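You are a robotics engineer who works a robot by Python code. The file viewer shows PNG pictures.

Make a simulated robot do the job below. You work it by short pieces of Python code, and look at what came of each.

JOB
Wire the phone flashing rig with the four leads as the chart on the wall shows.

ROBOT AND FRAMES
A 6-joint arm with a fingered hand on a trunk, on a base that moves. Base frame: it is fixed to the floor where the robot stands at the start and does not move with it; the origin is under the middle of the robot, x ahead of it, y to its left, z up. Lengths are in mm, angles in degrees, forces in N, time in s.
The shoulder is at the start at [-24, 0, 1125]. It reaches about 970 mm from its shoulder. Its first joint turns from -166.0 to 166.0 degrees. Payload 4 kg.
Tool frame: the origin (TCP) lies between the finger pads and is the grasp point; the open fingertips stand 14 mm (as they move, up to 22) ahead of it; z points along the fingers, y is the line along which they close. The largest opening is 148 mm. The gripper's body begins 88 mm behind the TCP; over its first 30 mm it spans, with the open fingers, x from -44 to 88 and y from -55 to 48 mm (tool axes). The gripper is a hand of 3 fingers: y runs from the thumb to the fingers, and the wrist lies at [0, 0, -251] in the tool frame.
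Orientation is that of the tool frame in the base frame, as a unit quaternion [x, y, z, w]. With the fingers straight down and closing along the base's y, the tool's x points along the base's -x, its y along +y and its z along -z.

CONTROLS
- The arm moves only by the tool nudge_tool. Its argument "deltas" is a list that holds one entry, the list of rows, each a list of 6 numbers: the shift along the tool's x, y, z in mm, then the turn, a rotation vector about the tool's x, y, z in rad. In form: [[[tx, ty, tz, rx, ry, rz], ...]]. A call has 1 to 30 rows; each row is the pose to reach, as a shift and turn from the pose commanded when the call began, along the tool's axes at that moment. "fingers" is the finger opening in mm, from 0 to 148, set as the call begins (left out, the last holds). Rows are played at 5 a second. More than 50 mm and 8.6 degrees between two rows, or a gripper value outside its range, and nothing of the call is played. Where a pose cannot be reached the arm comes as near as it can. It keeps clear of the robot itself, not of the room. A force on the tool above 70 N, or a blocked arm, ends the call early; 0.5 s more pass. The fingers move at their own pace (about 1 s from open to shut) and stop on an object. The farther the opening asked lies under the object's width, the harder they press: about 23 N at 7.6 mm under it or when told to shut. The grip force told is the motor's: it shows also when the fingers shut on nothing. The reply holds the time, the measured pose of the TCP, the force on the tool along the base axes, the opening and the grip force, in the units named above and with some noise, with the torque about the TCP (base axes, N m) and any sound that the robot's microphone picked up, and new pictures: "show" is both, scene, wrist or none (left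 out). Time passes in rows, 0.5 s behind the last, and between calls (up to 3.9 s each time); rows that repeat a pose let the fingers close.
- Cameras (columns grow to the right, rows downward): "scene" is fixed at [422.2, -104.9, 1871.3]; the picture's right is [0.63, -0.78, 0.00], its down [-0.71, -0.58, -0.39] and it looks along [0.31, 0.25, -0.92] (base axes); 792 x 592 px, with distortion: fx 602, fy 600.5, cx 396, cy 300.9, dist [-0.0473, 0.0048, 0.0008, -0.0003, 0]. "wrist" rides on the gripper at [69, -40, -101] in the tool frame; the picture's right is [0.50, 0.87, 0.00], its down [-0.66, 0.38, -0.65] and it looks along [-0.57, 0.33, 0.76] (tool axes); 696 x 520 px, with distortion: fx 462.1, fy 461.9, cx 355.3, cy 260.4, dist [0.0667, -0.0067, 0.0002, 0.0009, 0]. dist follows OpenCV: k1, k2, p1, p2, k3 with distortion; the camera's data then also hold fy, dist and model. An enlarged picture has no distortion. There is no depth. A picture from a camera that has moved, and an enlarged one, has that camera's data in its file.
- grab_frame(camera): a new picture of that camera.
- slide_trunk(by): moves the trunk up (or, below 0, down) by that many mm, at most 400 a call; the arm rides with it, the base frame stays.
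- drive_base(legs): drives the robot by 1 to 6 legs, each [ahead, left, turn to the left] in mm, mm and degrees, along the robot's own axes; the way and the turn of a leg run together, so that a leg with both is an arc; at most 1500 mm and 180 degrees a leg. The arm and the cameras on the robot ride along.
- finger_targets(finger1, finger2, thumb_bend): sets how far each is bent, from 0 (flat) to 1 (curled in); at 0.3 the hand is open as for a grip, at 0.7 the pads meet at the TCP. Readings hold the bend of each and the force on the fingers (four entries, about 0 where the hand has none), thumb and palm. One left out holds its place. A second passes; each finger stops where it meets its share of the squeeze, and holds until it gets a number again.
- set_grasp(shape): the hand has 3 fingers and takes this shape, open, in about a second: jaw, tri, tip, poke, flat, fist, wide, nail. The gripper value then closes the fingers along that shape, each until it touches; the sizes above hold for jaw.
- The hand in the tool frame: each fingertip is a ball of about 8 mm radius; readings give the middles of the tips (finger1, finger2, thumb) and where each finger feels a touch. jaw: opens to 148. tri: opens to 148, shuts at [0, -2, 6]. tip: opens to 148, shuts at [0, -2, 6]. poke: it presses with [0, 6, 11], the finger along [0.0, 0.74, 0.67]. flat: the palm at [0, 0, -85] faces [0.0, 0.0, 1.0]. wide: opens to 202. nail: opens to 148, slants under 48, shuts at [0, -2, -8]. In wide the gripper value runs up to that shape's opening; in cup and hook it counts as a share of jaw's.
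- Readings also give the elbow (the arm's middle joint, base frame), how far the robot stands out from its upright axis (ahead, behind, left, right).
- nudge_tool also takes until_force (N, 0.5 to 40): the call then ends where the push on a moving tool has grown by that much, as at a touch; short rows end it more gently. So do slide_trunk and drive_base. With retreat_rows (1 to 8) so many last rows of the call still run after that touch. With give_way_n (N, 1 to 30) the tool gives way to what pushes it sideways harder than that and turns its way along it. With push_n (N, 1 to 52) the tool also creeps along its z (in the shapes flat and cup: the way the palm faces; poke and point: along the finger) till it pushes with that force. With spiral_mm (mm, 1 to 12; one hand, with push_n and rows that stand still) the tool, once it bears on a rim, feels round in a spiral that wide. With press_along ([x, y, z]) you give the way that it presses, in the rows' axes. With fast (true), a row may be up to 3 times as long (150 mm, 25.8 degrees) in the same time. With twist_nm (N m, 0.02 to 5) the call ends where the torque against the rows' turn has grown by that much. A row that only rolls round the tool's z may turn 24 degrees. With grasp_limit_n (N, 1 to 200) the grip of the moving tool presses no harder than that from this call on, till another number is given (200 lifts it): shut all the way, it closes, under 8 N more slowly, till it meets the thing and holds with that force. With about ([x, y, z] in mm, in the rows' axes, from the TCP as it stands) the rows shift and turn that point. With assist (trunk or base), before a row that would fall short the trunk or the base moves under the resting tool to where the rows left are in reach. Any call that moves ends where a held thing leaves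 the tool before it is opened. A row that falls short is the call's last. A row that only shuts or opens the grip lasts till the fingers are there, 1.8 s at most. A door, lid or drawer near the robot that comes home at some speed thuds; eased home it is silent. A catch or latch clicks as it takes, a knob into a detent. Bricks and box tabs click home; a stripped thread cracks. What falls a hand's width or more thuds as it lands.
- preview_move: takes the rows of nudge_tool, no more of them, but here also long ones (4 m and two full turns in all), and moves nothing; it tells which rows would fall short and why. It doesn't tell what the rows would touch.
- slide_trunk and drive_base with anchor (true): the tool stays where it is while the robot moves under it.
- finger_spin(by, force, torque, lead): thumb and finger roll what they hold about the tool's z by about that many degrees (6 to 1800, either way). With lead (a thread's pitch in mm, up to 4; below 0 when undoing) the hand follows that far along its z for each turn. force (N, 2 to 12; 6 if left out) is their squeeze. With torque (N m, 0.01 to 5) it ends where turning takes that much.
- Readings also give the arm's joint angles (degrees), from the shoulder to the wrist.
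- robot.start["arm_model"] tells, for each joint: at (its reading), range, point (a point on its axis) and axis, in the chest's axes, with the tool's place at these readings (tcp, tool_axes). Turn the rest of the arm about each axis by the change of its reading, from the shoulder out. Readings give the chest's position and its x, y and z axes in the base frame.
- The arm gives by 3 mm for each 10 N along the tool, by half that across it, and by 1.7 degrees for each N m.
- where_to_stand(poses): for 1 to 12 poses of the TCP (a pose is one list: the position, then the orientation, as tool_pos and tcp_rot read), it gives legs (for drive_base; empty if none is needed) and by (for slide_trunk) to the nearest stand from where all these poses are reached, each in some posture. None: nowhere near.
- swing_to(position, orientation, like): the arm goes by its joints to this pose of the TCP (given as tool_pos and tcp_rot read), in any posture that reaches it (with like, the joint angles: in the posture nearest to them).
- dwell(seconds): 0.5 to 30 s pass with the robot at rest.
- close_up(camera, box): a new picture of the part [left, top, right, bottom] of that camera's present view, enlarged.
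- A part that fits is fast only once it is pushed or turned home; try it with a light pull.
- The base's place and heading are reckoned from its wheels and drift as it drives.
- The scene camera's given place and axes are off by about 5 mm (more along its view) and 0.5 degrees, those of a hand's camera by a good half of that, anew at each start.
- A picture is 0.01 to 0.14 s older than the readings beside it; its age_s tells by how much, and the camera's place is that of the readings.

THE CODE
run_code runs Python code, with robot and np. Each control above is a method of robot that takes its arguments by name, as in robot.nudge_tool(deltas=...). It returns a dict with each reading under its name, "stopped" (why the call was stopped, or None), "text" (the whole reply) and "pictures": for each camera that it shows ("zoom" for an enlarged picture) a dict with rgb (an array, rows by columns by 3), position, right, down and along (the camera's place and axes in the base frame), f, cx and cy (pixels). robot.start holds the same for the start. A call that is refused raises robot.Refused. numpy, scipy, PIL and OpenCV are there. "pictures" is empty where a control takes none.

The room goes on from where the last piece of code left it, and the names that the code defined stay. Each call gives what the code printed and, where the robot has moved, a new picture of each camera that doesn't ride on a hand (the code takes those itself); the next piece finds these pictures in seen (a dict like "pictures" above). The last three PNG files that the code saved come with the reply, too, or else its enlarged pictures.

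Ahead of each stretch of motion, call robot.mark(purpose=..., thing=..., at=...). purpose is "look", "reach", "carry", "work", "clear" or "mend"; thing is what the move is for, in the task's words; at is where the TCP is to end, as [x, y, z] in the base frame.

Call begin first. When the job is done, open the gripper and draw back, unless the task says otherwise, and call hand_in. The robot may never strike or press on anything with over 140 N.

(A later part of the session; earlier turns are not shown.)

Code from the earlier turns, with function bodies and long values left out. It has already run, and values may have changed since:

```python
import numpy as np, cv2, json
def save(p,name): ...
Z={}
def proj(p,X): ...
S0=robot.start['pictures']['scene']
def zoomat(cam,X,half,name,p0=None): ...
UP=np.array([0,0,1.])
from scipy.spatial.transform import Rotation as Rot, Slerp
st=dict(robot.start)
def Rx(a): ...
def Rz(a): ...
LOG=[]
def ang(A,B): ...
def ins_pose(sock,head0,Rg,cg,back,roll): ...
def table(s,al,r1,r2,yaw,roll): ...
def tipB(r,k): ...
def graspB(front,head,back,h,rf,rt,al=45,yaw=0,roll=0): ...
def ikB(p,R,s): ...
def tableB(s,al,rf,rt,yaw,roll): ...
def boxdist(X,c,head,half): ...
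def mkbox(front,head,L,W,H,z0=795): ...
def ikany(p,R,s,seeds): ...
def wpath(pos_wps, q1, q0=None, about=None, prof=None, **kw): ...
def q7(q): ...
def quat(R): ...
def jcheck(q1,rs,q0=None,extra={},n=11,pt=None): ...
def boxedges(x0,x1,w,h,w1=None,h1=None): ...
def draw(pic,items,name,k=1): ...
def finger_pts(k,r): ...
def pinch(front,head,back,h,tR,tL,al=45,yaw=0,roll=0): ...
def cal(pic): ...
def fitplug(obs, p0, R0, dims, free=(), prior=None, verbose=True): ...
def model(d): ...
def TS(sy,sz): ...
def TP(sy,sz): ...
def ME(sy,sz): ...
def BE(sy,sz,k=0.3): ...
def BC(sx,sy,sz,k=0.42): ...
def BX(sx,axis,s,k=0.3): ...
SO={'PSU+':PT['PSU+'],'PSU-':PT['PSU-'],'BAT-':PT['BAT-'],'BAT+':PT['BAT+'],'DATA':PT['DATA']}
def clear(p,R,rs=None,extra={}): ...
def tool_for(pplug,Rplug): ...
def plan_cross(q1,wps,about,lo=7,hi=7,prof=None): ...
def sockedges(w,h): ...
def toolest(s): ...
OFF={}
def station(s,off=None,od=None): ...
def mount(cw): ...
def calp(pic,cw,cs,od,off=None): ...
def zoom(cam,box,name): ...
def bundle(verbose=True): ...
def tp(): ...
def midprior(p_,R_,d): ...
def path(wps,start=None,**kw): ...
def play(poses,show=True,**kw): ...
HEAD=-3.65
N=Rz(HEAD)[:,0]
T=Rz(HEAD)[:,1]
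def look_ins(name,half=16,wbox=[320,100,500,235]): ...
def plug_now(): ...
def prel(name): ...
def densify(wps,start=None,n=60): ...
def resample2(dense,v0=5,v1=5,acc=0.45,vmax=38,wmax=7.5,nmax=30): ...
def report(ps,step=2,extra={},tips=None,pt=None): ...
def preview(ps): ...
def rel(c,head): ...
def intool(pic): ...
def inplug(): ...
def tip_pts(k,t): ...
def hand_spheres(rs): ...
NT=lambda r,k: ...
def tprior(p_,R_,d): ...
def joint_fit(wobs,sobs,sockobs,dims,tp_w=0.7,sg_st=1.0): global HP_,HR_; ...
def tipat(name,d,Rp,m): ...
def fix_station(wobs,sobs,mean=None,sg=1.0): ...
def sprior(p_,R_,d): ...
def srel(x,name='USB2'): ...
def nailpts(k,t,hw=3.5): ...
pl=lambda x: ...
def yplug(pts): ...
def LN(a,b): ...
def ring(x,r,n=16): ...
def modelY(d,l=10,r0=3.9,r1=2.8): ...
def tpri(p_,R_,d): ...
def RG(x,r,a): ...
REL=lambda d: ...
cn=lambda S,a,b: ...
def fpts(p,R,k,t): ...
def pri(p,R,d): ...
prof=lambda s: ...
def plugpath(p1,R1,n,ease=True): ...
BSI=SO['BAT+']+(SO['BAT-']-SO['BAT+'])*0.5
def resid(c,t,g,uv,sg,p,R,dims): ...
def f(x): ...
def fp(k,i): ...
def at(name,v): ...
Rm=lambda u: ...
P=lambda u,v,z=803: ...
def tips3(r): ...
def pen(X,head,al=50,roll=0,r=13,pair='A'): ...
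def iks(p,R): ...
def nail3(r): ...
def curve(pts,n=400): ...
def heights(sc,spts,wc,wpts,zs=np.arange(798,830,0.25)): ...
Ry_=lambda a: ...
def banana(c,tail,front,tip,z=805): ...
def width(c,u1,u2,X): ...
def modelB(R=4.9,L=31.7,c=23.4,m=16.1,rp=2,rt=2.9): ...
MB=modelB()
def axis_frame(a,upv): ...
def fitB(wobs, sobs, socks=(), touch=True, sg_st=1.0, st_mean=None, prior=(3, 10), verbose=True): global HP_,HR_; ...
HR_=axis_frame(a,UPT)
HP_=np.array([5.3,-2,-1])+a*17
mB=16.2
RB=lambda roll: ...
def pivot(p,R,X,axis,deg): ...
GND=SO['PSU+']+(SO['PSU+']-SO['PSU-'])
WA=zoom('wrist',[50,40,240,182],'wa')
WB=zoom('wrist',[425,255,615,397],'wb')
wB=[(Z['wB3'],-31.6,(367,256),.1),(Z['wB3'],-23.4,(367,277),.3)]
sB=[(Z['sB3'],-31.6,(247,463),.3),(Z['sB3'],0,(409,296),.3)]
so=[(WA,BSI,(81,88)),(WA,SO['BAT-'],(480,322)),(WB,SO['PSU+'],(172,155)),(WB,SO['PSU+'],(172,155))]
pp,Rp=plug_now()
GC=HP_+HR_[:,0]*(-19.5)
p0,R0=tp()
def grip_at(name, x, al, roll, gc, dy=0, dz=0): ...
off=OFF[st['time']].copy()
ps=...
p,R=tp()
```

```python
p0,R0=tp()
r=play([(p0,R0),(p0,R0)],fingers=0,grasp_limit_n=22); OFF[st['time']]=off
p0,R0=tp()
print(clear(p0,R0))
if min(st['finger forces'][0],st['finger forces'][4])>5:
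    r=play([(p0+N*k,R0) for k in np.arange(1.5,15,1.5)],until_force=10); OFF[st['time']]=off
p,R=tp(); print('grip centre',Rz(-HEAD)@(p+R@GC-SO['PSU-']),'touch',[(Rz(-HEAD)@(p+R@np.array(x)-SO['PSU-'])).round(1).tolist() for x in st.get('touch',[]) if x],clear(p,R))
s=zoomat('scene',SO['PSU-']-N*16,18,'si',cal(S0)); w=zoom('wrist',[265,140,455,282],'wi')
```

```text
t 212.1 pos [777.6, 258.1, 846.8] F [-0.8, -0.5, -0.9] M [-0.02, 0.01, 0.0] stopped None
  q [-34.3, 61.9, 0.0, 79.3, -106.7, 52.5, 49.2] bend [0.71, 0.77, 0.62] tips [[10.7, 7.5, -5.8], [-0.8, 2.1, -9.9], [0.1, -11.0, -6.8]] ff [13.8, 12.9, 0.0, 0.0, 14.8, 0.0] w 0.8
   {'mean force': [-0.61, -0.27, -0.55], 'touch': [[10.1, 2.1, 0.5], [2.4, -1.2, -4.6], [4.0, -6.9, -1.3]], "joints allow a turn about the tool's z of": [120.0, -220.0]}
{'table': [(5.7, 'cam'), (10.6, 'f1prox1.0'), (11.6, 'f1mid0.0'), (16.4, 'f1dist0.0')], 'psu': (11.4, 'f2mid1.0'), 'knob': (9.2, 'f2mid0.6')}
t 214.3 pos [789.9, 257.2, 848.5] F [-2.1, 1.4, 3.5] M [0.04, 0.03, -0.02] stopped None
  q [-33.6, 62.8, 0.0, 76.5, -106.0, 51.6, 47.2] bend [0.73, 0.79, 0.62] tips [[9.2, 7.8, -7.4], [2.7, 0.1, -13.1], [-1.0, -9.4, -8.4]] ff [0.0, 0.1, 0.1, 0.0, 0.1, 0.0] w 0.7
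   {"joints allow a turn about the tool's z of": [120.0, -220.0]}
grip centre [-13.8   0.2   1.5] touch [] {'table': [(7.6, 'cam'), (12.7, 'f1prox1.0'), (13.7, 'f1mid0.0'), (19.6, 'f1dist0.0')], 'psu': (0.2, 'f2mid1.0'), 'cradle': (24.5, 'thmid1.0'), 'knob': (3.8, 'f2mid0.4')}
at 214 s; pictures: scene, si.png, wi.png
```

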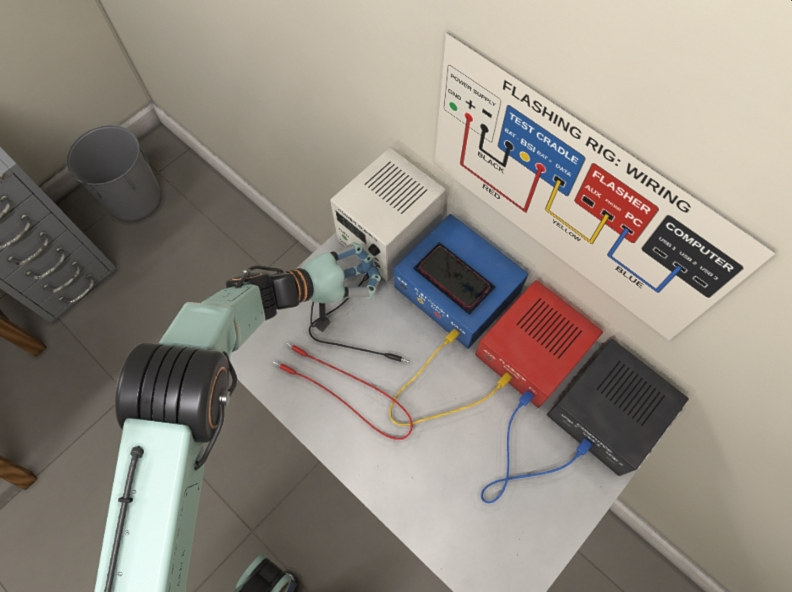

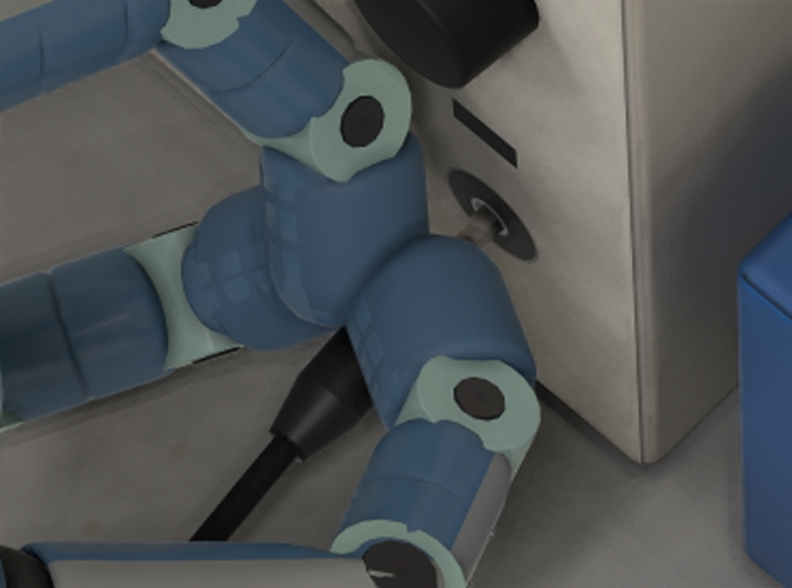

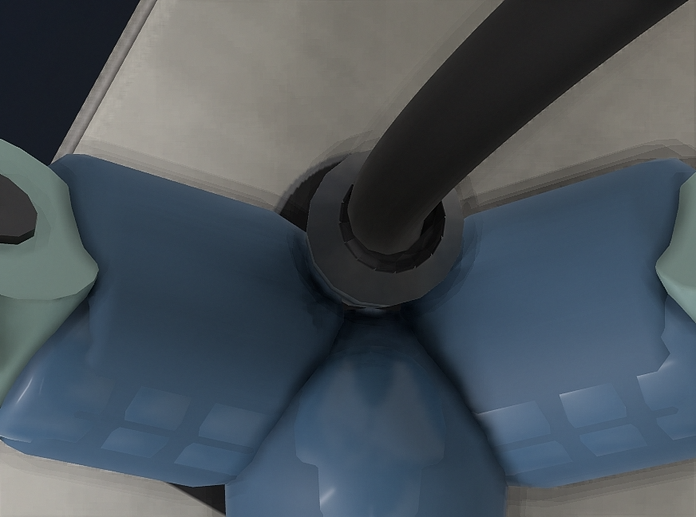

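```python
p0,R0=tp()
CC=np.array([0,0,-0.5])   # middle of the three nail edges
print('nail centre now',Rz(-HEAD)@(p0+R0@CC-SO['PSU-']))
up_=RB(-30)[:,2]
pT,RT=grip_at('PSU-',-42,55,-30,CC); print(Rz(-HEAD)@(pT-p0),clear(pT,RT,nail3(15)))
robot.mark(purpose='mend',thing='black plug in power supply minus: it slipped in the nails, push it home from behind',at=[float(x) for x in pT])
r=play([(p0+up_*2.5-N*1,R0),(p0+up_*4-N*5,R0)]); OFF[st['time']]=off
s=zoomat('scene',SO['PSU-']-N*16,18,'si',cal(S0)); w=zoom('wrist',[265,140,455,282],'wi')
```

```text
nail centre now [-11.8   1.8   6.5]
[-30.2  -1.8  -6.5] {'table': [(7.6, 'f1prox1.0'), (8.6, 'f1mid0.0'), (9.7, 'cam'), (11.7, 'f1dist0.0')], 'psu': (22.2, 'f2mid1.0'), 'knob': (16.4, 'f2mid0.8')}
t 215.1 pos [788.4, 259.5, 851.8] F [0.0, -1.1, 0.4] M [0.0, 0.0, 0.02] stopped None
  q [-33.9, 62.3, 0.0, 77.1, -105.8, 51.8, 47.3] bend [0.72, 0.79, 0.62] tips [[9.9, 8.5, -6.8], [2.7, -0.7, -12.2], [-1.0, -9.4, -8.4]] ff [0.1, 0.0, 0.0, 0.0, 0.1, 0.0] w 0.1
   {"joints allow a turn about the tool's z of": [120.0, -220.0]}
at 215 s; pictures: scene, si.png, wi.png
```

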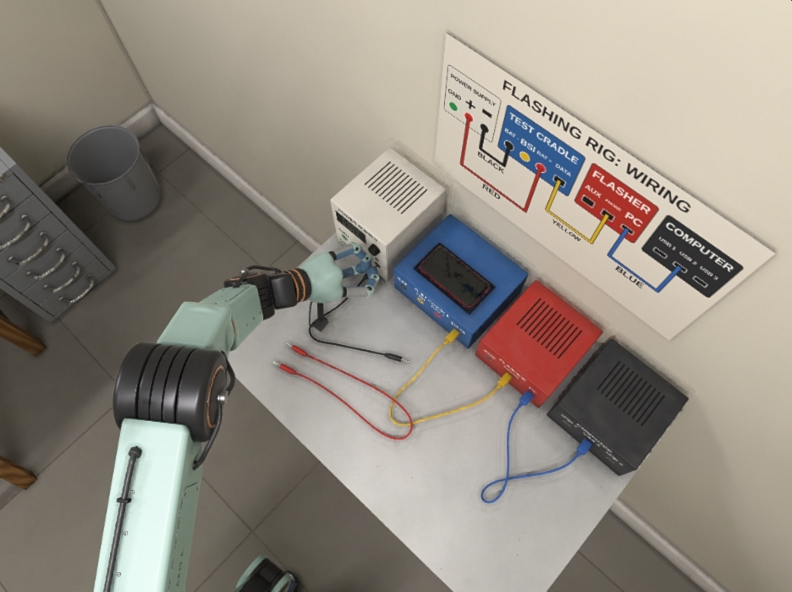

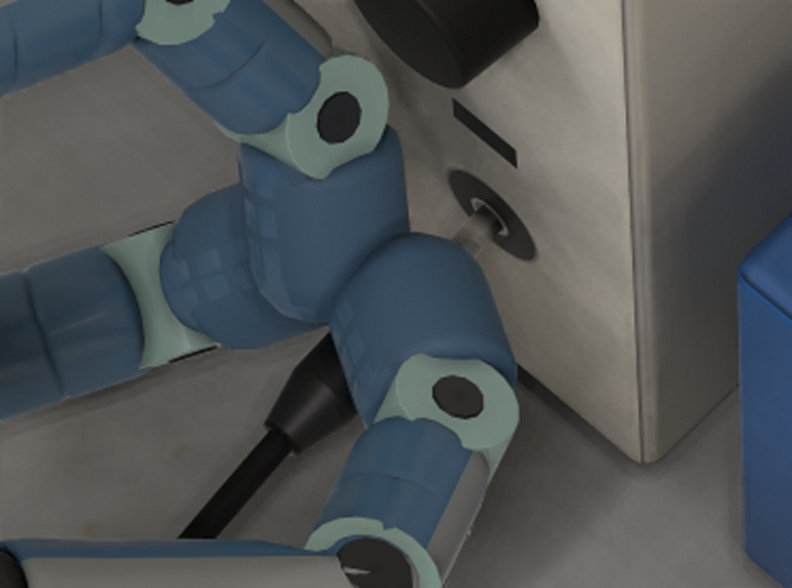

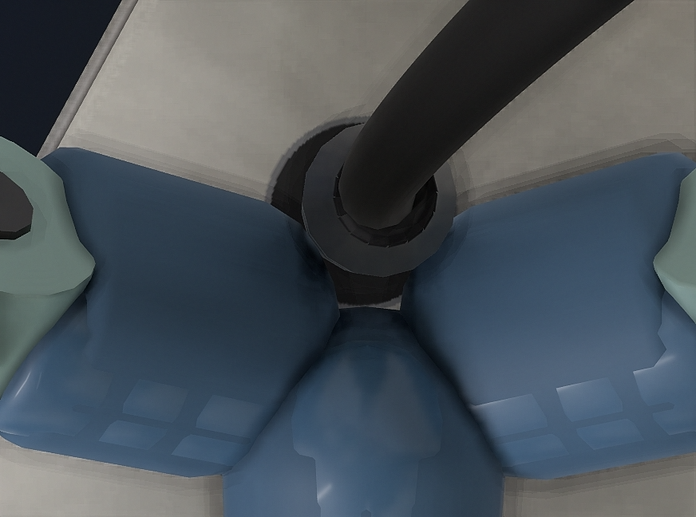

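```python
p0,R0=tp(); print('nail centre now',Rz(-HEAD)@(p0+R0@CC-SO['PSU-']))
ps=[grip_at('PSU-',x,al,-30,CC,dy=0.35*dz,dz=dz) for x,al,dz in((-17,58,10),(-24,56.5,10),(-32,55,8),(-39,54,4.5),(-42,53,1),(-42.5,53,-0.5))]
report(ps,1,tips=nail3(16))
r=play(ps[:1]+ps[1:],fingers=15); OFF[st['time']]=off
p0,R0=tp(); print('nail centre',Rz(-HEAD)@(p0+R0@CC-SO['PSU-']))
s=zoomat('scene',SO['PSU-']-N*22,18,'si',cal(S0)); w=zoom('wrist',[265,160,455,302],'wi')
wf=robot.grab_frame(camera='wrist')['pictures']['wrist']; save(wf,'w.png'); wf['cam']='wrist'; wf['st']=st
print(proj(cal(wf),SO['BAT-']),proj(cal(wf),SO['PSU+']),proj(cal(wf),BSI),'CC',proj(intool(w),CC),'axis at tail',proj(cal(w),SO['PSU-']-N*38.6))
```

```text
nail centre now [-13.5   3.5   9.4]
0 [784. 258. 851.] [ -34.   62.   77. -104.   52.   46.] 0 (13.4, 'cam') {'psu': (-1.1, 'f2mid1.0'), 'knob': (3.0, 'f2mid1.0')}
1 [777. 258. 851.] [ -35.   61.   78. -102.   51.   45.] 0 (16.1, 'f1prox1.0') {'psu': (4.9, 'f2mid1.0'), 'knob': (3.0, 'f2mid1.0')}
2 [769. 258. 849.] [ -35.   61.   79. -100.   51.   44.] 0 (15.3, 'f1prox1.0') {'psu': (11.8, 'f2mid1.0'), 'knob': (6.1, 'f2mid1.0')}
3 [762. 257. 846.] [-35.  60.  80. -99.  51.  44.] 0 (12.6, 'f1prox1.0') {'psu': (18.2, 'f2mid1.0'), 'knob': (11.6, 'f2mid1.0')}
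4 [759. 256. 842.] [-35.  61.  80. -98.  51.  43.] 0 (9.8, 'f1prox1.0') {'psu': (20.5, 'f2mid1.0'), 'knob': (14.4, 'f2mid0.8')}
5 [758. 256. 841.] [-35.  61.  80. -98.  51.  44.] 0 (8.3, 'f1prox1.0') {'psu': (21.0, 'f2mid1.0'), 'knob': (15.4, 'f2mid0.8')}
t 216.7 pos [756.7, 257.0, 840.0] F [0.9, 0.4, 1.1] M [0.0, -0.01, 0.01] stopped None
  q [-35.5, 60.5, 0.0, 79.8, -97.7, 51.5, 43.6] bend [0.71, 0.71, 0.59] tips [[13.6, 8.1, -8.4], [-12.9, 8.4, -8.4], [-0.2, -16.7, -7.8]] ff [0.1, 0.0, 0.0, 0.0, 0.1, 0.1] w 14.9
   {"joints allow a turn about the tool's z of": [130.0, -210.0]}
nail centre [-44.2  -0.8  -1.4]
[194.6 141.9] [459.  295.3] [87.8 79.5] CC [343.3 270.7] axis at tail [341.9 286.3]
at 217 s; pictures: scene, si.png, wi.png, w.png
```

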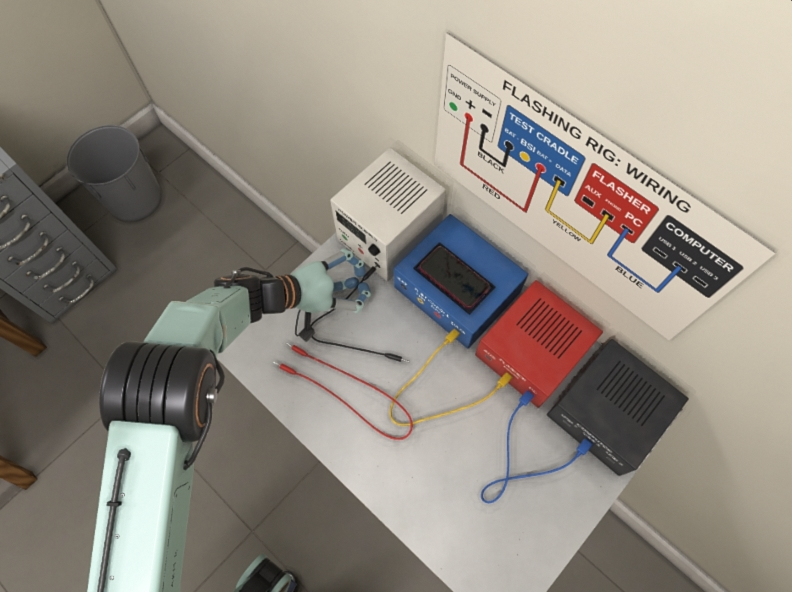

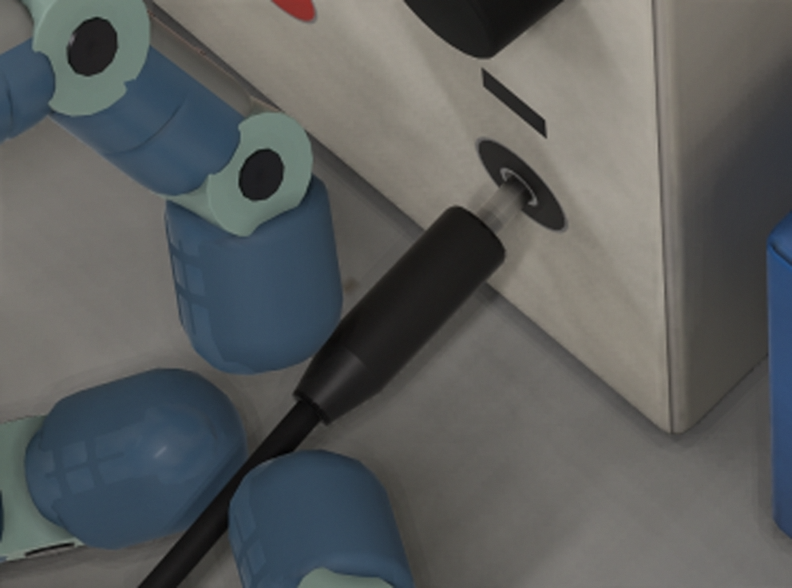

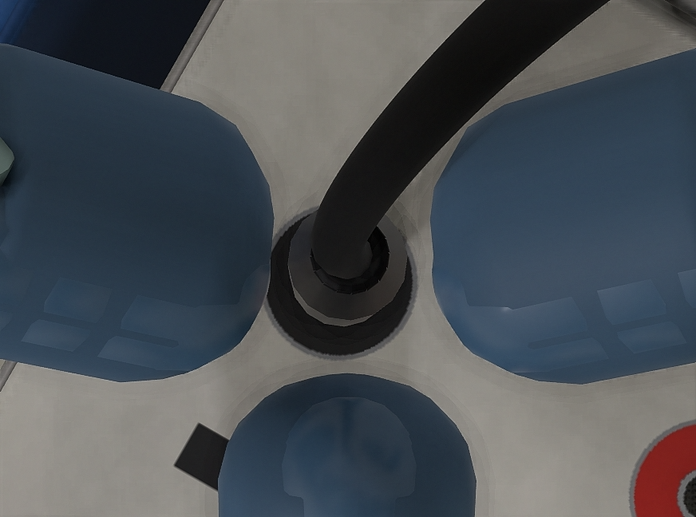

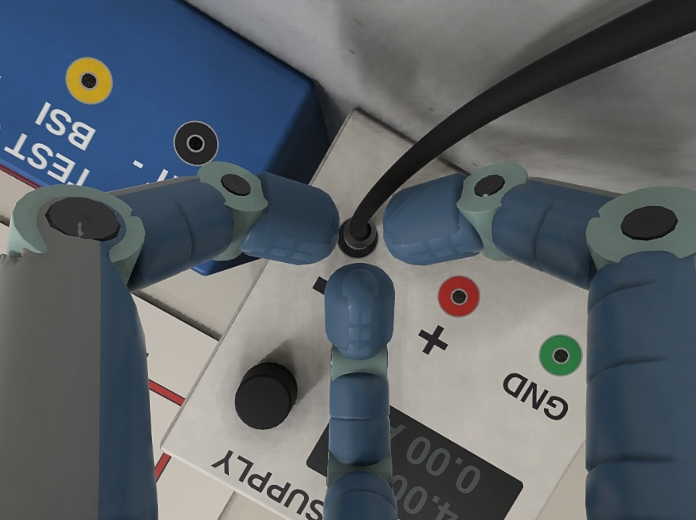

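```python
ps=[grip_at('PSU-',x,53,-30,CC,dz=dz) for x,dz in((-41,-0.6),(-38.5,-0.2),(-37,0),(-37,0))]
robot.mark(purpose='work',thing='press the black plug home in power supply minus',at=[float(x) for x in ps[-1][0]+N*8])
r=play(ps,fingers=1,grasp_limit_n=20); OFF[st['time']]=off
def touches(name): 
    p,R=tp(); print('nail centre',Rz(-HEAD)@(p+R@CC-SO[name]),'touch',[(Rz(-HEAD)@(p+R@np.array(x)-SO[name])).round(1).tolist() for x in st.get('touch',[]) if x],{k:v for k,v in clear(p,R).items() if k!='table'})
touches('PSU-')
s=zoomat('scene',SO['PSU-']-N*22,18,'si',cal(S0)); w=zoom('wrist',[265,160,455,302],'wi')
```

```text
t 218.0 pos [763.6, 257.3, 842.9] F [-5.3, -0.4, 1.9] M [-0.02, 0.0, 0.0] stopped None
  q [-35.1, 61.0, 0.0, 78.3, -97.0, 51.1, 42.1] bend [0.74, 0.75, 0.64] tips [[7.4, 4.7, -7.6], [-5.5, 2.8, -7.0], [-0.4, -7.7, -8.5]] ff [0.0, 0.0, 0.0, 0.1, 0.0, 0.0] w 0.0
   {"joints allow a turn about the tool's z of": [130.0, -210.0]}
nail centre [-37.6  -0.4   0.7] touch [] {'psu': (19.9, 'f2mid1.0'), 'knob': (14.8, 'f2mid0.6')}
at 218 s; pictures: scene, si.png, wi.png
```

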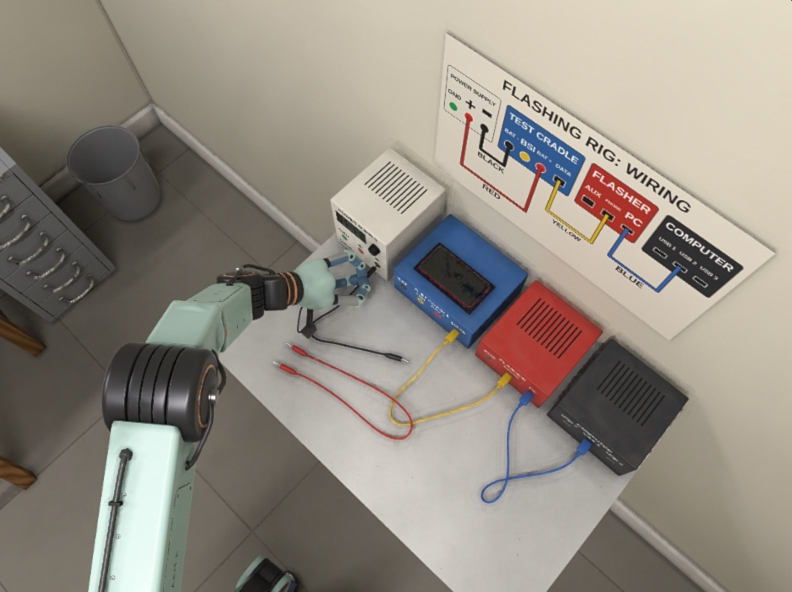

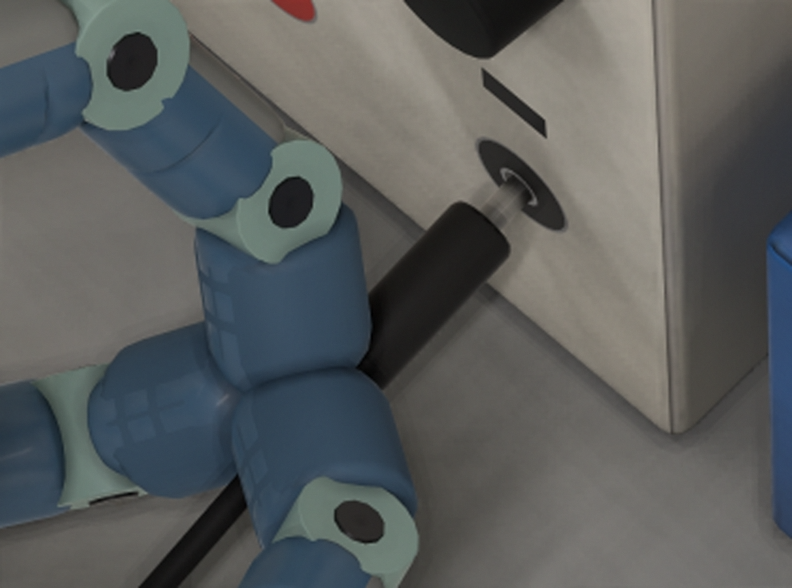

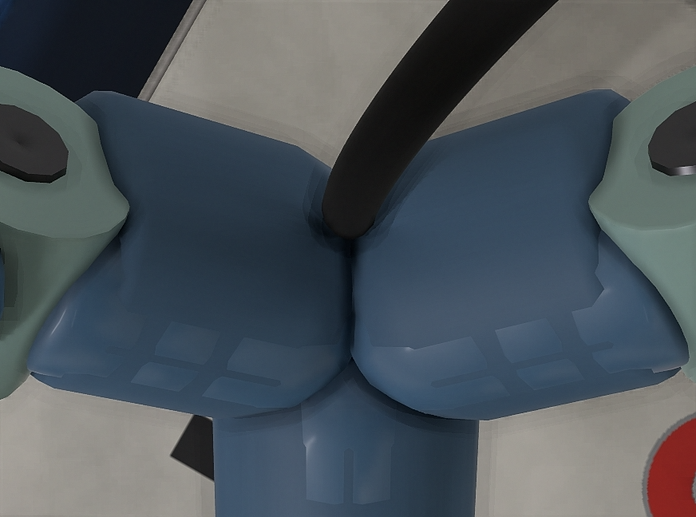

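```python
p0,R0=tp()
r=play([(p0+N*k-UP*min(0.8,0.5*k),R0) for k in np.arange(1.2,12.1,1.35)],until_force=11); OFF[st['time']]=off
touches('PSU-')
s=zoomat('scene',SO['PSU-']-N*22,18,'si',cal(S0)); w=zoom('wrist',[265,160,455,302],'wi')
```

```text
t 219.7 pos [763.1, 258.4, 843.0] F [-5.6, -0.3, 3.6] M [-0.03, -0.01, 0.0] stopped stopped in row 6: the force on the tool changed by as much as was asked; the commanded pose now lies on the row's line, as far along as the tool got
  q [-35.2, 61.1, 0.0, 78.0, -96.8, 51.1, 41.9] bend [0.75, 0.75, 0.64] tips [[6.2, 4.6, -9.0], [-5.1, 2.1, -8.2], [-0.4, -7.1, -8.3]] ff [0.0, 0.0, 0.0, 0.0, 0.0, 0.1] w 0.0
   {"joints allow a turn about the tool's z of": [130.0, -210.0], 'stopped in row 6': "the force on the tool changed by as much as was asked; the commanded pose now lies on the row's line, as far along as the tool got"}
nail centre [-37.9   0.9   0.9] touch [] {'psu': (20.6, 'f2mid1.0'), 'knob': (15.3, 'f2mid0.6')}
at 220 s; pictures: scene, si.png, wi.png
```

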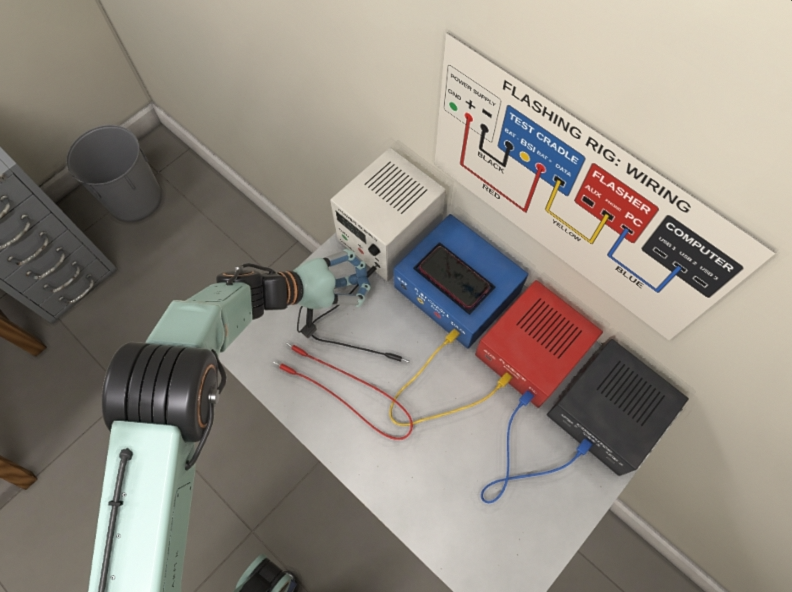

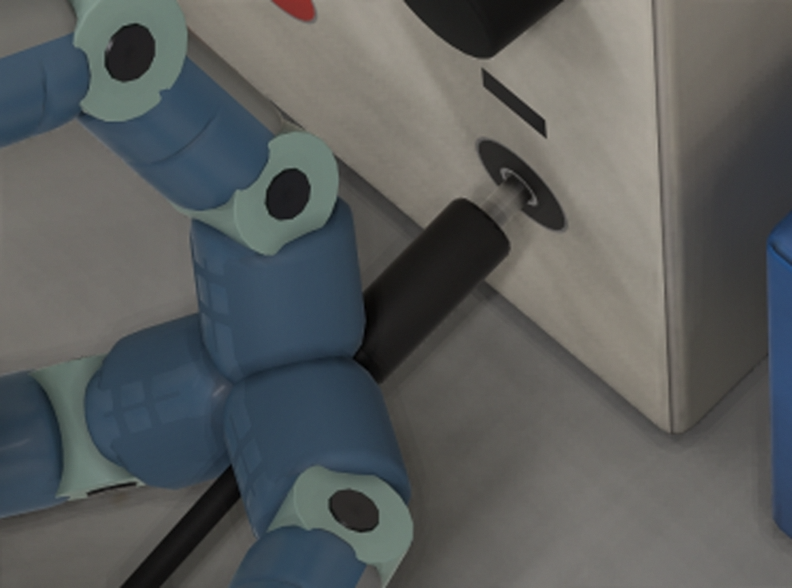

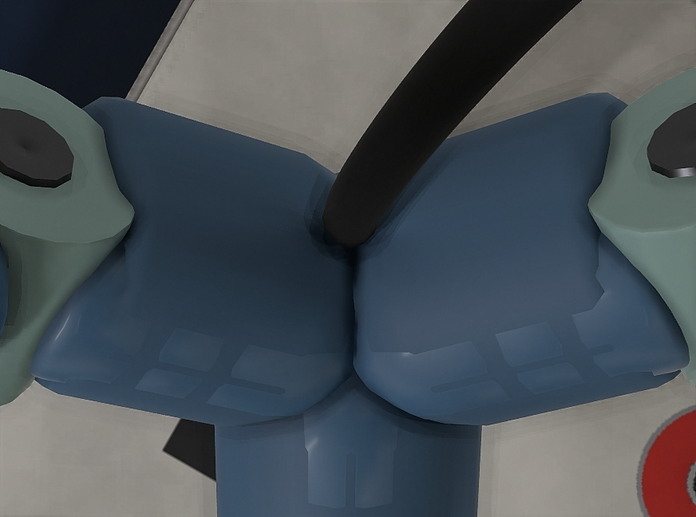

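```python
import inspect
print(st['text'])
zw=zoom('wrist',[205,120,515,352],'w_now')
zs=zoomat('scene',SO['PSU-'] if 'PSU-' in SO else list(SO.values())[1],50,'s_now',cal(S0))
print(SO.keys())
```

```text
time: 219.7
tool_pos: [763.1, 258.4, 843.0]
tcp_rot: [0.142, 0.86, -0.129, 0.472]
ft_force: [-5.6, -0.3, 3.6]
wrist_torque: [-0.03, -0.01, 0.0]
gripper_width: 0.0
finger_force: 11.7
shape: nail
bend: [0.75, 0.75, 0.64]
finger forces: [0.0, 0.0, 0.0, 0.0, 0.0, 0.1]
fingertips: [[6.2, 4.6, -9.0], [-5.1, 2.1, -8.2], [-0.4, -7.1, -8.3]]
joint angles: [-35.2, 61.1, 0.0, 78.0, -96.8, 51.1, 41.9]
elbow: [393.6, 197.1, 1233.1]
joints allow a turn about the tool's z of: [130.0, -210.0]
trunk travel left (down, up): [-275.0, 42.0]
robot x, y, heading: [121.2, 0.2, 0.2]
stands out: [663.0, 278.0, 411.0, 260.0]
chest position: [64.3, -0.5, 1130.6]
chest axes: [[0.9913, 0.0015, -0.1315], [-0.0015, 1.0, 0.0001], [0.1315, 0.0001, 0.9913]]
stopped in row 6: the force on the tool changed by as much as was asked; the commanded pose now lies on the row's line, as far along as the tool got
dict_keys(['PSU+', 'PSU-', 'BAT-', 'BAT+', 'DATA', 'PHONE', 'PC', 'USB2'])
at 220 s; pictures: w_now.png, s_now.png
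```

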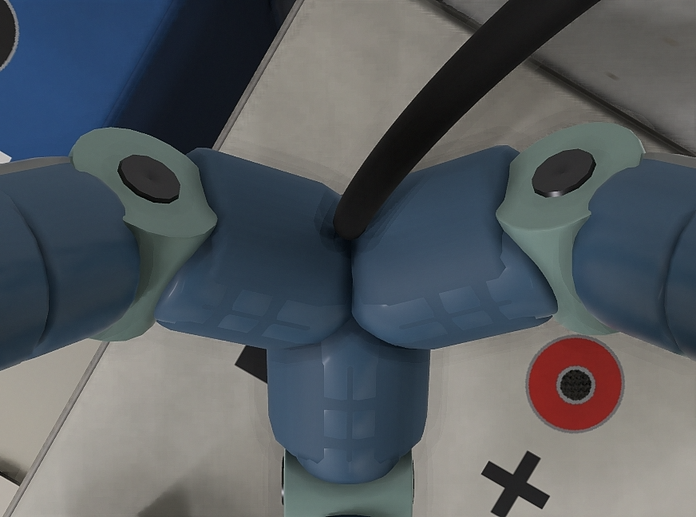

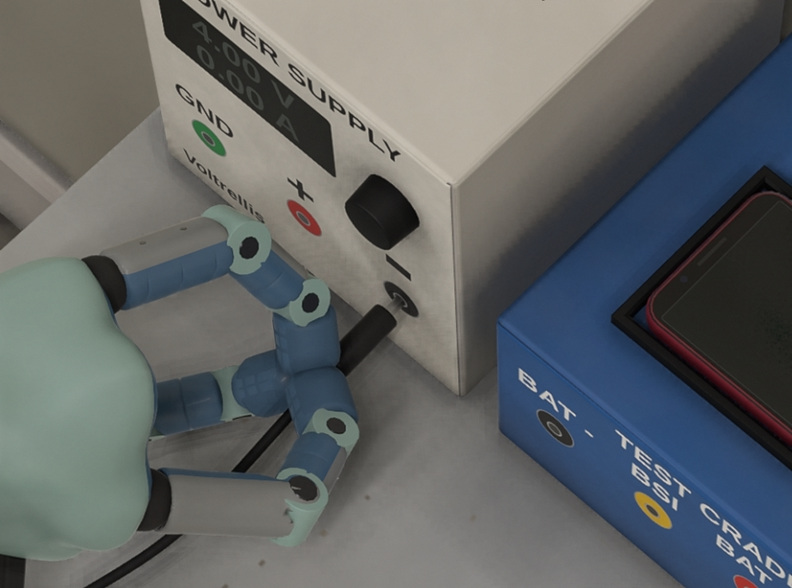

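```python
for s in LOG[-45:]:
    t=np.array(s['fingertips']); c=t.mean(0); r=np.linalg.norm((t-c)[:,:2],axis=1).mean()
    p,R=np.array(s['tool_pos']),Rot.from_quat(s['tcp_rot']).as_matrix()
    print(s['time'],s['shape'],'w',s['gripper_width'],'r',round(r,1),'c',c.round(1),'F',s['ft_force'],'ff',s['finger forces'][:5],'al',round(np.degrees(np.arccos(-R[2,2]))))
    if s.get('touch'): print('      tips',s['fingertips'],'touch',s['touch'],[round(float(np.linalg.norm(np.array(a)-b)),1) if a else None for a,b in zip(s['touch'],t)], s.get('sound',''))
```

```text
136.1 fingers w 7.3 r 12.1 c [ 10.   -0.3 -12.7] F [0.2, -0.6, 0.2] ff [14.6, 0.1, 0.0, 0.0, 14.4] al 64
      tips [[11.9, 12.2, 8.1], [18.6, -9.6, -45.0], [-0.4, -3.5, -1.2]] touch [[8.8, 9.1, 5.9], None, [3.1, -1.6, 3.1]] [4.9, None, 5.9] 
137.8 fingers w 7.4 r 12.1 c [ 10.   -0.2 -13. ] F [0.2, 0.8, 1.1] ff [14.8, 0.1, 0.0, 0.1, 15.9] al 64
      tips [[11.9, 12.2, 8.1], [18.6, -9.6, -45.0], [-0.5, -3.2, -2.2]] touch [[9.8, 8.4, 5.9], None, [2.7, -1.8, 4.2]] [4.9, None, 7.3] 
138.8 fingers w 7.4 r 12.1 c [ 10.   -0.2 -13. ] F [0.1, -0.1, 1.1] ff [14.8, 0.0, 0.0, 0.0, 15.9] al 64
      tips [[11.9, 12.2, 8.1], [18.6, -9.6, -45.0], [-0.5, -3.2, -2.2]] touch [[10.9, 8.1, 6.5], None, [2.8, -1.2, 4.1]] [4.5, None, 7.4] 
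141.0 fingers w 7.5 r 12.4 c [ 10.6   0.  -13.1] F [-1.8, 0.8, 0.8] ff [14.8, 0.1, 0.0, 0.0, 15.4] al 64
      tips [[13.6, 12.8, 7.9], [18.6, -9.6, -45.0], [-0.5, -3.2, -2.2]] touch [[10.9, 8.0, 5.2], None, [3.7, -1.6, 3.8]] [6.1, None, 7.5] 
142.9 fingers w 9.6 r 11.7 c [ 12.1  -0.4 -13.5] F [-12.7, 2.5, 2.8] ff [14.6, 0.1, 0.1, 0.1, 17.7] al 63
      tips [[17.3, 10.3, 8.6], [18.6, -9.6, -45.0], [0.3, -1.9, -4.2]] touch [[14.8, 7.2, 7.2], None, [2.8, 1.2, 3.3]] [4.2, None, 8.5] 
144.5 fingers w 11.6 r 12.1 c [ 12.6   0.4 -13.4] F [-14.3, 2.8, -0.2] ff [15.6, 0.0, 0.0, 0.0, 16.3] al 63
      tips [[19.5, 9.9, 9.3], [18.6, -9.6, -45.0], [-0.2, 0.9, -4.5]] touch [[17.7, 7.5, 7.7], None, [3.4, 3.1, 2.2]] [3.4, None, 7.9] 
145.4 fingers w 11.5 r 12.0 c [ 12.7   0.1 -13.6] F [2.6, 3.1, 3.3] ff [15.2, 0.0, 0.1, 0.1, 19.2] al 64
      tips [[19.5, 9.9, 9.3], [18.6, -9.6, -45.0], [0.0, -0.1, -5.0]] touch [[18.5, 6.5, 8.6], None, [3.8, 3.6, 2.9]] [3.6, None, 9.5] 
146.3 fingers w 23.4 r 15.4 c [ 14.2  -3.6 -13.1] F [0.9, 0.8, 0.1] ff [0.1, 0.0, 0.0, 0.0, 0.1] al 64
147.7 fingers w 22.3 r 15.4 c [ 13.7  -3.7 -13.7] F [0.0, 0.5, -0.9] ff [0.0, 0.0, 0.0, 0.0, 0.1] al 64
149.0 fingers w 6.5 r 10.6 c [ 10.7  -2.4 -13.8] F [-0.6, -0.1, 0.1] ff [0.0, 0.0, 0.0, 0.0, 0.1] al 64
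151.5 fingers w 8.9 r 11.8 c [ 10.1  -3.5 -14. ] F [-3.4, 0.2, 2.3] ff [2.3, 0.0, 0.0, 0.0, 4.8] al 64
      tips [[12.1, 9.1, 5.2], [18.6, -9.6, -45.0], [-0.3, -10.0, -2.2]] touch [[9.7, 3.9, 2.9], None, [2.6, -6.7, 5.8]] [6.2, None, 9.1] 
154.2 nail w 14.1 r 15.5 c [ 0.2  0.5 -8. ] F [-0.5, -0.2, 0.2] ff [0.0, 0.0, 0.0, 0.0, 0.1] al 52
157.6 nail w 5.3 r 9.0 c [ 1.5 -0.9 -9.3] F [-5.5, -0.8, -0.4] ff [4.3, 2.1, 0.0, 0.1, 5.8] al 52
      tips [[9.8, 4.1, -9.2], [-5.6, 3.1, -10.4], [0.4, -9.9, -8.3]] touch [[5.6, -0.4, -6.7], [-1.3, -1.1, -5.6], [2.8, -6.0, -4.4]] [6.6, 7.7, 6.0] 
159.1 nail w 3.6 r 8.4 c [ 1.  -1.1 -9.2] F [-0.2, -1.5, 0.1] ff [3.6, 0.1, 0.0, 0.0, 6.1] al 52
      tips [[8.3, 3.5, -8.9], [-5.6, 3.1, -10.4], [0.4, -9.9, -8.3]] touch [[4.1, 1.1, -5.2], None, [1.2, -3.8, -4.1]] [6.1, None, 7.4] 
160.2 nail w 2.0 r 8.4 c [ 1.   0.3 -8.6] F [1.2, -0.9, 0.4] ff [5.5, 7.2, 0.1, 0.1, 7.5] al 52
      tips [[8.7, 5.8, -9.3], [-5.1, 3.4, -9.3], [-0.6, -8.4, -7.3]] touch [[4.3, 0.9, -3.0], [-1.0, 0.3, -4.9], [0.3, -4.2, -3.0]] [9.1, 6.8, 6.1] 
162.2 nail w 22.9 r 19.2 c [ 0.2  0.2 -7.6] F [-0.2, 0.8, -0.7] ff [0.1, 0.0, 0.0, 0.1, 0.1] al 38
163.6 nail w 22.8 r 19.2 c [ 0.2  0.2 -7.6] F [-0.4, 0.2, -0.5] ff [0.0, 0.0, 0.0, 0.1, 0.0] al 37
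164.9 nail w 0.0 r 8.8 c [ 0.4  0.5 -5.6] F [-0.4, -0.2, 0.1] ff [0.0, 0.0, 0.1, 0.1, 0.1] al 38
167.5 nail w 0.0 r 7.9 c [-0.3  0.8 -6.8] F [-0.6, -0.6, 0.7] ff [0.0, 0.0, 0.0, 0.1, 0.0] al 38
169.5 nail w 0.0 r 7.9 c [-0.3  0.8 -6.8] F [-0.4, -0.9, 0.4] ff [0.0, 0.0, 0.0, 0.0, 0.0] al 38
171.3 nail w 0.0 r 7.9 c [-0.3  0.8 -6.8] F [0.3, -0.9, -1.0] ff [0.0, 0.1, 0.0, 0.1, 0.1] al 38
174.5 nail w 0.0 r 7.9 c [-0.3  0.8 -6.8] F [1.1, 0.0, -0.4] ff [0.0, 0.0, 0.0, 0.1, 0.0] al 38
179.1 nail w 0.0 r 7.9 c [-0.3  0.8 -6.8] F [0.5, 0.3, 0.4] ff [0.0, 0.0, 0.0, 0.1, 0.0] al 38
181.4 nail w 32.3 r 24.5 c [-0.3  0.6 -8.6] F [0.1, 0.4, 0.2] ff [0.1, 0.1, 0.0, 0.0, 0.1] al 38
182.3 tip w 143.1 r 80.2 c [0.3 0.2 6.4] F [0.8, 0.3, -0.5] ff [0.0, 0.0, 0.1, 0.0, 0.0] al 38
185.6 tip w 16.4 r 16.6 c [ 0.3 -0.3  6. ] F [0.7, -0.2, 0.0] ff [0.1, 0.1, 0.0, 0.1, 0.0] al 42
187.3 tip w 16.5 r 16.1 c [0.1 0.2 5.8] F [0.4, -0.3, 1.1] ff [0.0, 0.0, 0.0, 0.1, 0.6] al 42
      tips [[14.7, 7.9, 5.9], [-14.2, 8.0, 5.5], [-0.1, -15.2, 5.9]] touch [None, None, [4.6, -17.7, 14.8]] [None, None, 10.4] 
189.4 tip w 4.9 r 8.5 c [ 1.5 -0.9  5.5] F [0.4, 0.7, 3.2] ff [5.8, 0.0, 0.0, 0.0, 5.2] al 42
      tips [[8.3, 5.9, 5.9], [-4.0, 1.9, 5.2], [0.3, -10.4, 5.5]] touch [[5.7, 1.7, 6.5], None, [1.2, -6.3, 6.9]] [5.0, None, 4.4] 
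191.4 tip w 22.7 r 20.0 c [-0.2 -0.2  6.3] F [-0.4, -0.3, 0.1] ff [0.0, 0.0, 0.1, 0.1, 0.1] al 35
192.3 nail w 138.3 r 80.0 c [-0.2 -0.   6.4] F [0.4, -0.7, 0.0] ff [0.0, 0.1, 0.0, 0.0, 0.0] al 35
194.4 nail w 38.6 r 23.1 c [ 0.1 -2.6 -7.8] F [-0.7, 0.8, 0.1] ff [0.1, 0.1, 0.0, 0.0, 0.0] al 35
197.4 nail w 16.6 r 16.5 c [-0.3  0.8 -7.9] F [-0.5, 0.2, 0.9] ff [0.9, 0.0, 0.1, 0.0, 0.1] al 35
      tips [[13.5, 9.0, -8.6], [-14.3, 9.5, -7.6], [0.0, -16.1, -7.4]] touch [[37.4, 17.2, -7.4], None, None] [25.3, None, None] 
199.3 nail w 3.8 r 9.5 c [ 1.7 -0.4 -8.4] F [0.4, -0.3, 3.6] ff [10.4, 8.9, 0.1, 0.0, 11.1] al 35
      tips [[8.9, 7.9, -7.3], [-4.1, 2.3, -11.1], [0.3, -11.4, -6.9]] touch [[7.4, 1.2, -0.5], [-0.5, 0.2, -4.2], [3.7, -7.0, -1.4]] [9.7, 8.1, 7.8] 
200.7 nail w 3.3 r 9.7 c [ 1.5 -1.1 -8.2] F [-0.2, 0.0, 0.4] ff [12.6, 9.3, 0.0, 0.0, 14.4] al 35
      tips [[9.7, 6.6, -7.5], [-5.4, 1.4, -10.1], [0.3, -11.4, -6.9]] touch [[6.3, 0.8, 0.2], [0.1, -0.5, -4.0], [4.0, -7.4, 0.0]] [10.2, 8.4, 8.8] 
201.5 fingers w 6.4 r 9.7 c [ 2.4 -0.4 -7.2] F [-0.4, 0.1, -0.1] ff [10.1, 9.2, 0.1, 0.0, 12.3] al 35
      tips [[10.6, 6.9, -6.1], [-3.6, 3.3, -8.5], [0.3, -11.4, -6.9]] touch [[9.0, 0.8, -0.1], [1.3, 0.6, -3.3], [5.0, -7.0, 0.1]] [8.7, 7.6, 9.5] 
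205.3 fingers w 6.4 r 9.3 c [ 2.5 -0.1 -7.4] F [0.1, -0.4, -0.1] ff [10.7, 7.8, 0.0, 0.1, 12.1] al 52
      tips [[10.6, 6.9, -6.1], [-2.7, 3.4, -9.1], [-0.4, -10.5, -7.0]] touch [[8.6, 0.9, -0.8], [1.1, 0.8, -1.5], [4.1, -6.1, 0.1]] [8.3, 8.9, 9.5] 
207.5 fingers w 6.4 r 9.5 c [ 2.8 -0.3 -7.9] F [-4.4, 0.4, 1.5] ff [10.7, 8.9, 0.1, 0.0, 13.1] al 53
      tips [[10.6, 6.9, -6.1], [-2.7, 3.4, -9.1], [0.4, -11.2, -8.5]] touch [[9.7, 0.8, -0.8], [1.9, 0.6, -3.6], [4.4, -5.9, -0.4]] [8.1, 7.7, 10.5] 
209.4 fingers w 7.0 r 9.5 c [ 2.6 -0.3 -7.4] F [1.5, 0.4, -0.9] ff [3.6, 2.8, 0.0, 0.0, 3.4] al 53
      tips [[10.6, 6.9, -6.1], [-2.7, 3.4, -9.1], [-0.1, -11.2, -7.1]] touch [[9.6, 1.5, -1.0], [1.0, -0.2, -2.0], [4.1, -6.6, -1.1]] [7.5, 8.8, 8.6] 
211.3 fingers w 7.7 r 10.0 c [ 3.2 -0.3 -7.3] F [-0.3, 0.8, 0.2] ff [3.4, 0.0, 0.1, 0.0, 2.9] al 64
      tips [[12.3, 6.9, -5.6], [-2.7, 3.4, -9.1], [-0.1, -11.2, -7.1]] touch [[9.8, 1.2, -1.1], None, [3.4, -7.0, -2.2]] [7.7, None, 7.3] 
212.1 nail w 0.8 r 8.9 c [ 3.3 -0.5 -7.5] F [-0.8, -0.5, -0.9] ff [13.8, 12.9, 0.0, 0.0, 14.8] al 64
      tips [[10.7, 7.5, -5.8], [-0.8, 2.1, -9.9], [0.1, -11.0, -6.8]] touch [[10.1, 2.1, 0.5], [2.4, -1.2, -4.6], [4.0, -6.9, -1.3]] [8.3, 7.0, 7.9] 
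214.3 nail w 0.7 r 7.0 c [ 3.6 -0.5 -9.6] F [-2.1, 1.4, 3.5] ff [0.0, 0.1, 0.1, 0.0, 0.1] al 64
215.1 nail w 0.1 r 7.4 c [ 3.9 -0.5 -9.1] F [0.0, -1.1, 0.4] ff [0.1, 0.0, 0.0, 0.0, 0.1] al 64
216.7 nail w 14.9 r 16.0 c [ 0.2 -0.1 -8.2] F [0.9, 0.4, 1.1] ff [0.1, 0.0, 0.0, 0.0, 0.1] al 59
218.0 nail w 0.0 r 7.6 c [ 0.5 -0.1 -7.7] F [-5.3, -0.4, 1.9] ff [0.0, 0.0, 0.0, 0.1, 0.0] al 59
219.7 nail w 0.0 r 6.8 c [ 0.2 -0.1 -8.5] F [-5.6, -0.3, 3.6] ff [0.0, 0.0, 0.0, 0.0, 0.0] al 59
at 220 s; pictures: none, as the robot has not moved
```

```python
TC=np.array([0,0,-4.3])
p,R=tp(); print(Rz(-HEAD)@(p+R@TC-SO['PSU-']),off)
ps=[grip_at('PSU-',-40.5,55,-30,TC,1.3,1.5),grip_at('PSU-',-38,57.5,-30,TC,0.3,-0.8),grip_at('PSU-',-35,59,-30,TC,0,-1.8)]
def tipsn(r,z=-8.2): return [(tipB(r,k)*[1,1,0]+[0,0,z]).tolist() for k in('f1','f2','th')]
report(ps,1,tips=tipsn(15))
pe=grip_at('PSU-',-26,59,-30,TC,0,0); print(clear(*pe,tipsn(11)))
robot.mark(purpose='mend',thing='black plug in PSU −',at=ps[-1][0].round(0).tolist())
r=play(ps,fingers=13,until_force=6); OFF[st['time']]=off
p,R=tp(); print(Rz(-HEAD)@(p+R@TC-SO['PSU-']))
zw=zoom('wrist',[265,160,455,302],'w_a')
zs=zoomat('scene',SO['PSU-']-N*20,30,'s_a',cal(S0))
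```

```text
[-41.    1.9   2.6] [-0.5 -1.7 -1.   0.   0.   0. ]
0 [763. 256. 841.] [ -35.   61.   80. -101.   52.   46.] 0 (7.1, 'f1prox1.0') {'psu': (17.7, 'f2mid1.0'), 'knob': (13.3, 'f2mid0.8')}
1 [766. 255. 839.] [ -35.   62.   81. -105.   53.   50.] 0 (1.9, 'cam') {'psu': (16.7, 'f2mid1.0'), 'knob': (13.8, 'f2mid0.6')}
2 [769. 254. 838.] [ -34.   62.   81. -108.   53.   52.] 0 (-2.2, 'cam') {'psu': (14.7, 'f2mid1.0'), 'knob': (12.9, 'f2mid0.6')}
{'table': [(-0.4, 'cam'), (4.0, 'f1prox1.0'), (5.0, 'f1mid0.0'), (11.2, 'f1dist0.0')], 'psu': (7.0, 'f2mid1.0'), 'knob': (7.7, 'f2mid0.6')}
t 220.8 pos [770.8, 255.1, 838.0] F [-0.3, 0.7, 1.1] M [-0.01, 0.0, -0.02] stopped None
  q [-34.3, 62.5, 0.0, 80.1, -107.4, 52.7, 50.8] bend [0.71, 0.72, 0.6] tips [[12.5, 8.6, -8.1], [-12.4, 7.0, -8.2], [0.1, -14.6, -8.0]] ff [0.0, 0.7, 0.0, 0.0, 0.1, 0.0] w 13.5
   {'touch': [None, [-8.4, 4.0, -0.1], None], "joints allow a turn about the tool's z of": [120.0, -220.0]}
[-33.1  -1.1  -2.7]
at 221 s; pictures: scene, w_a.png, s_a.png
```

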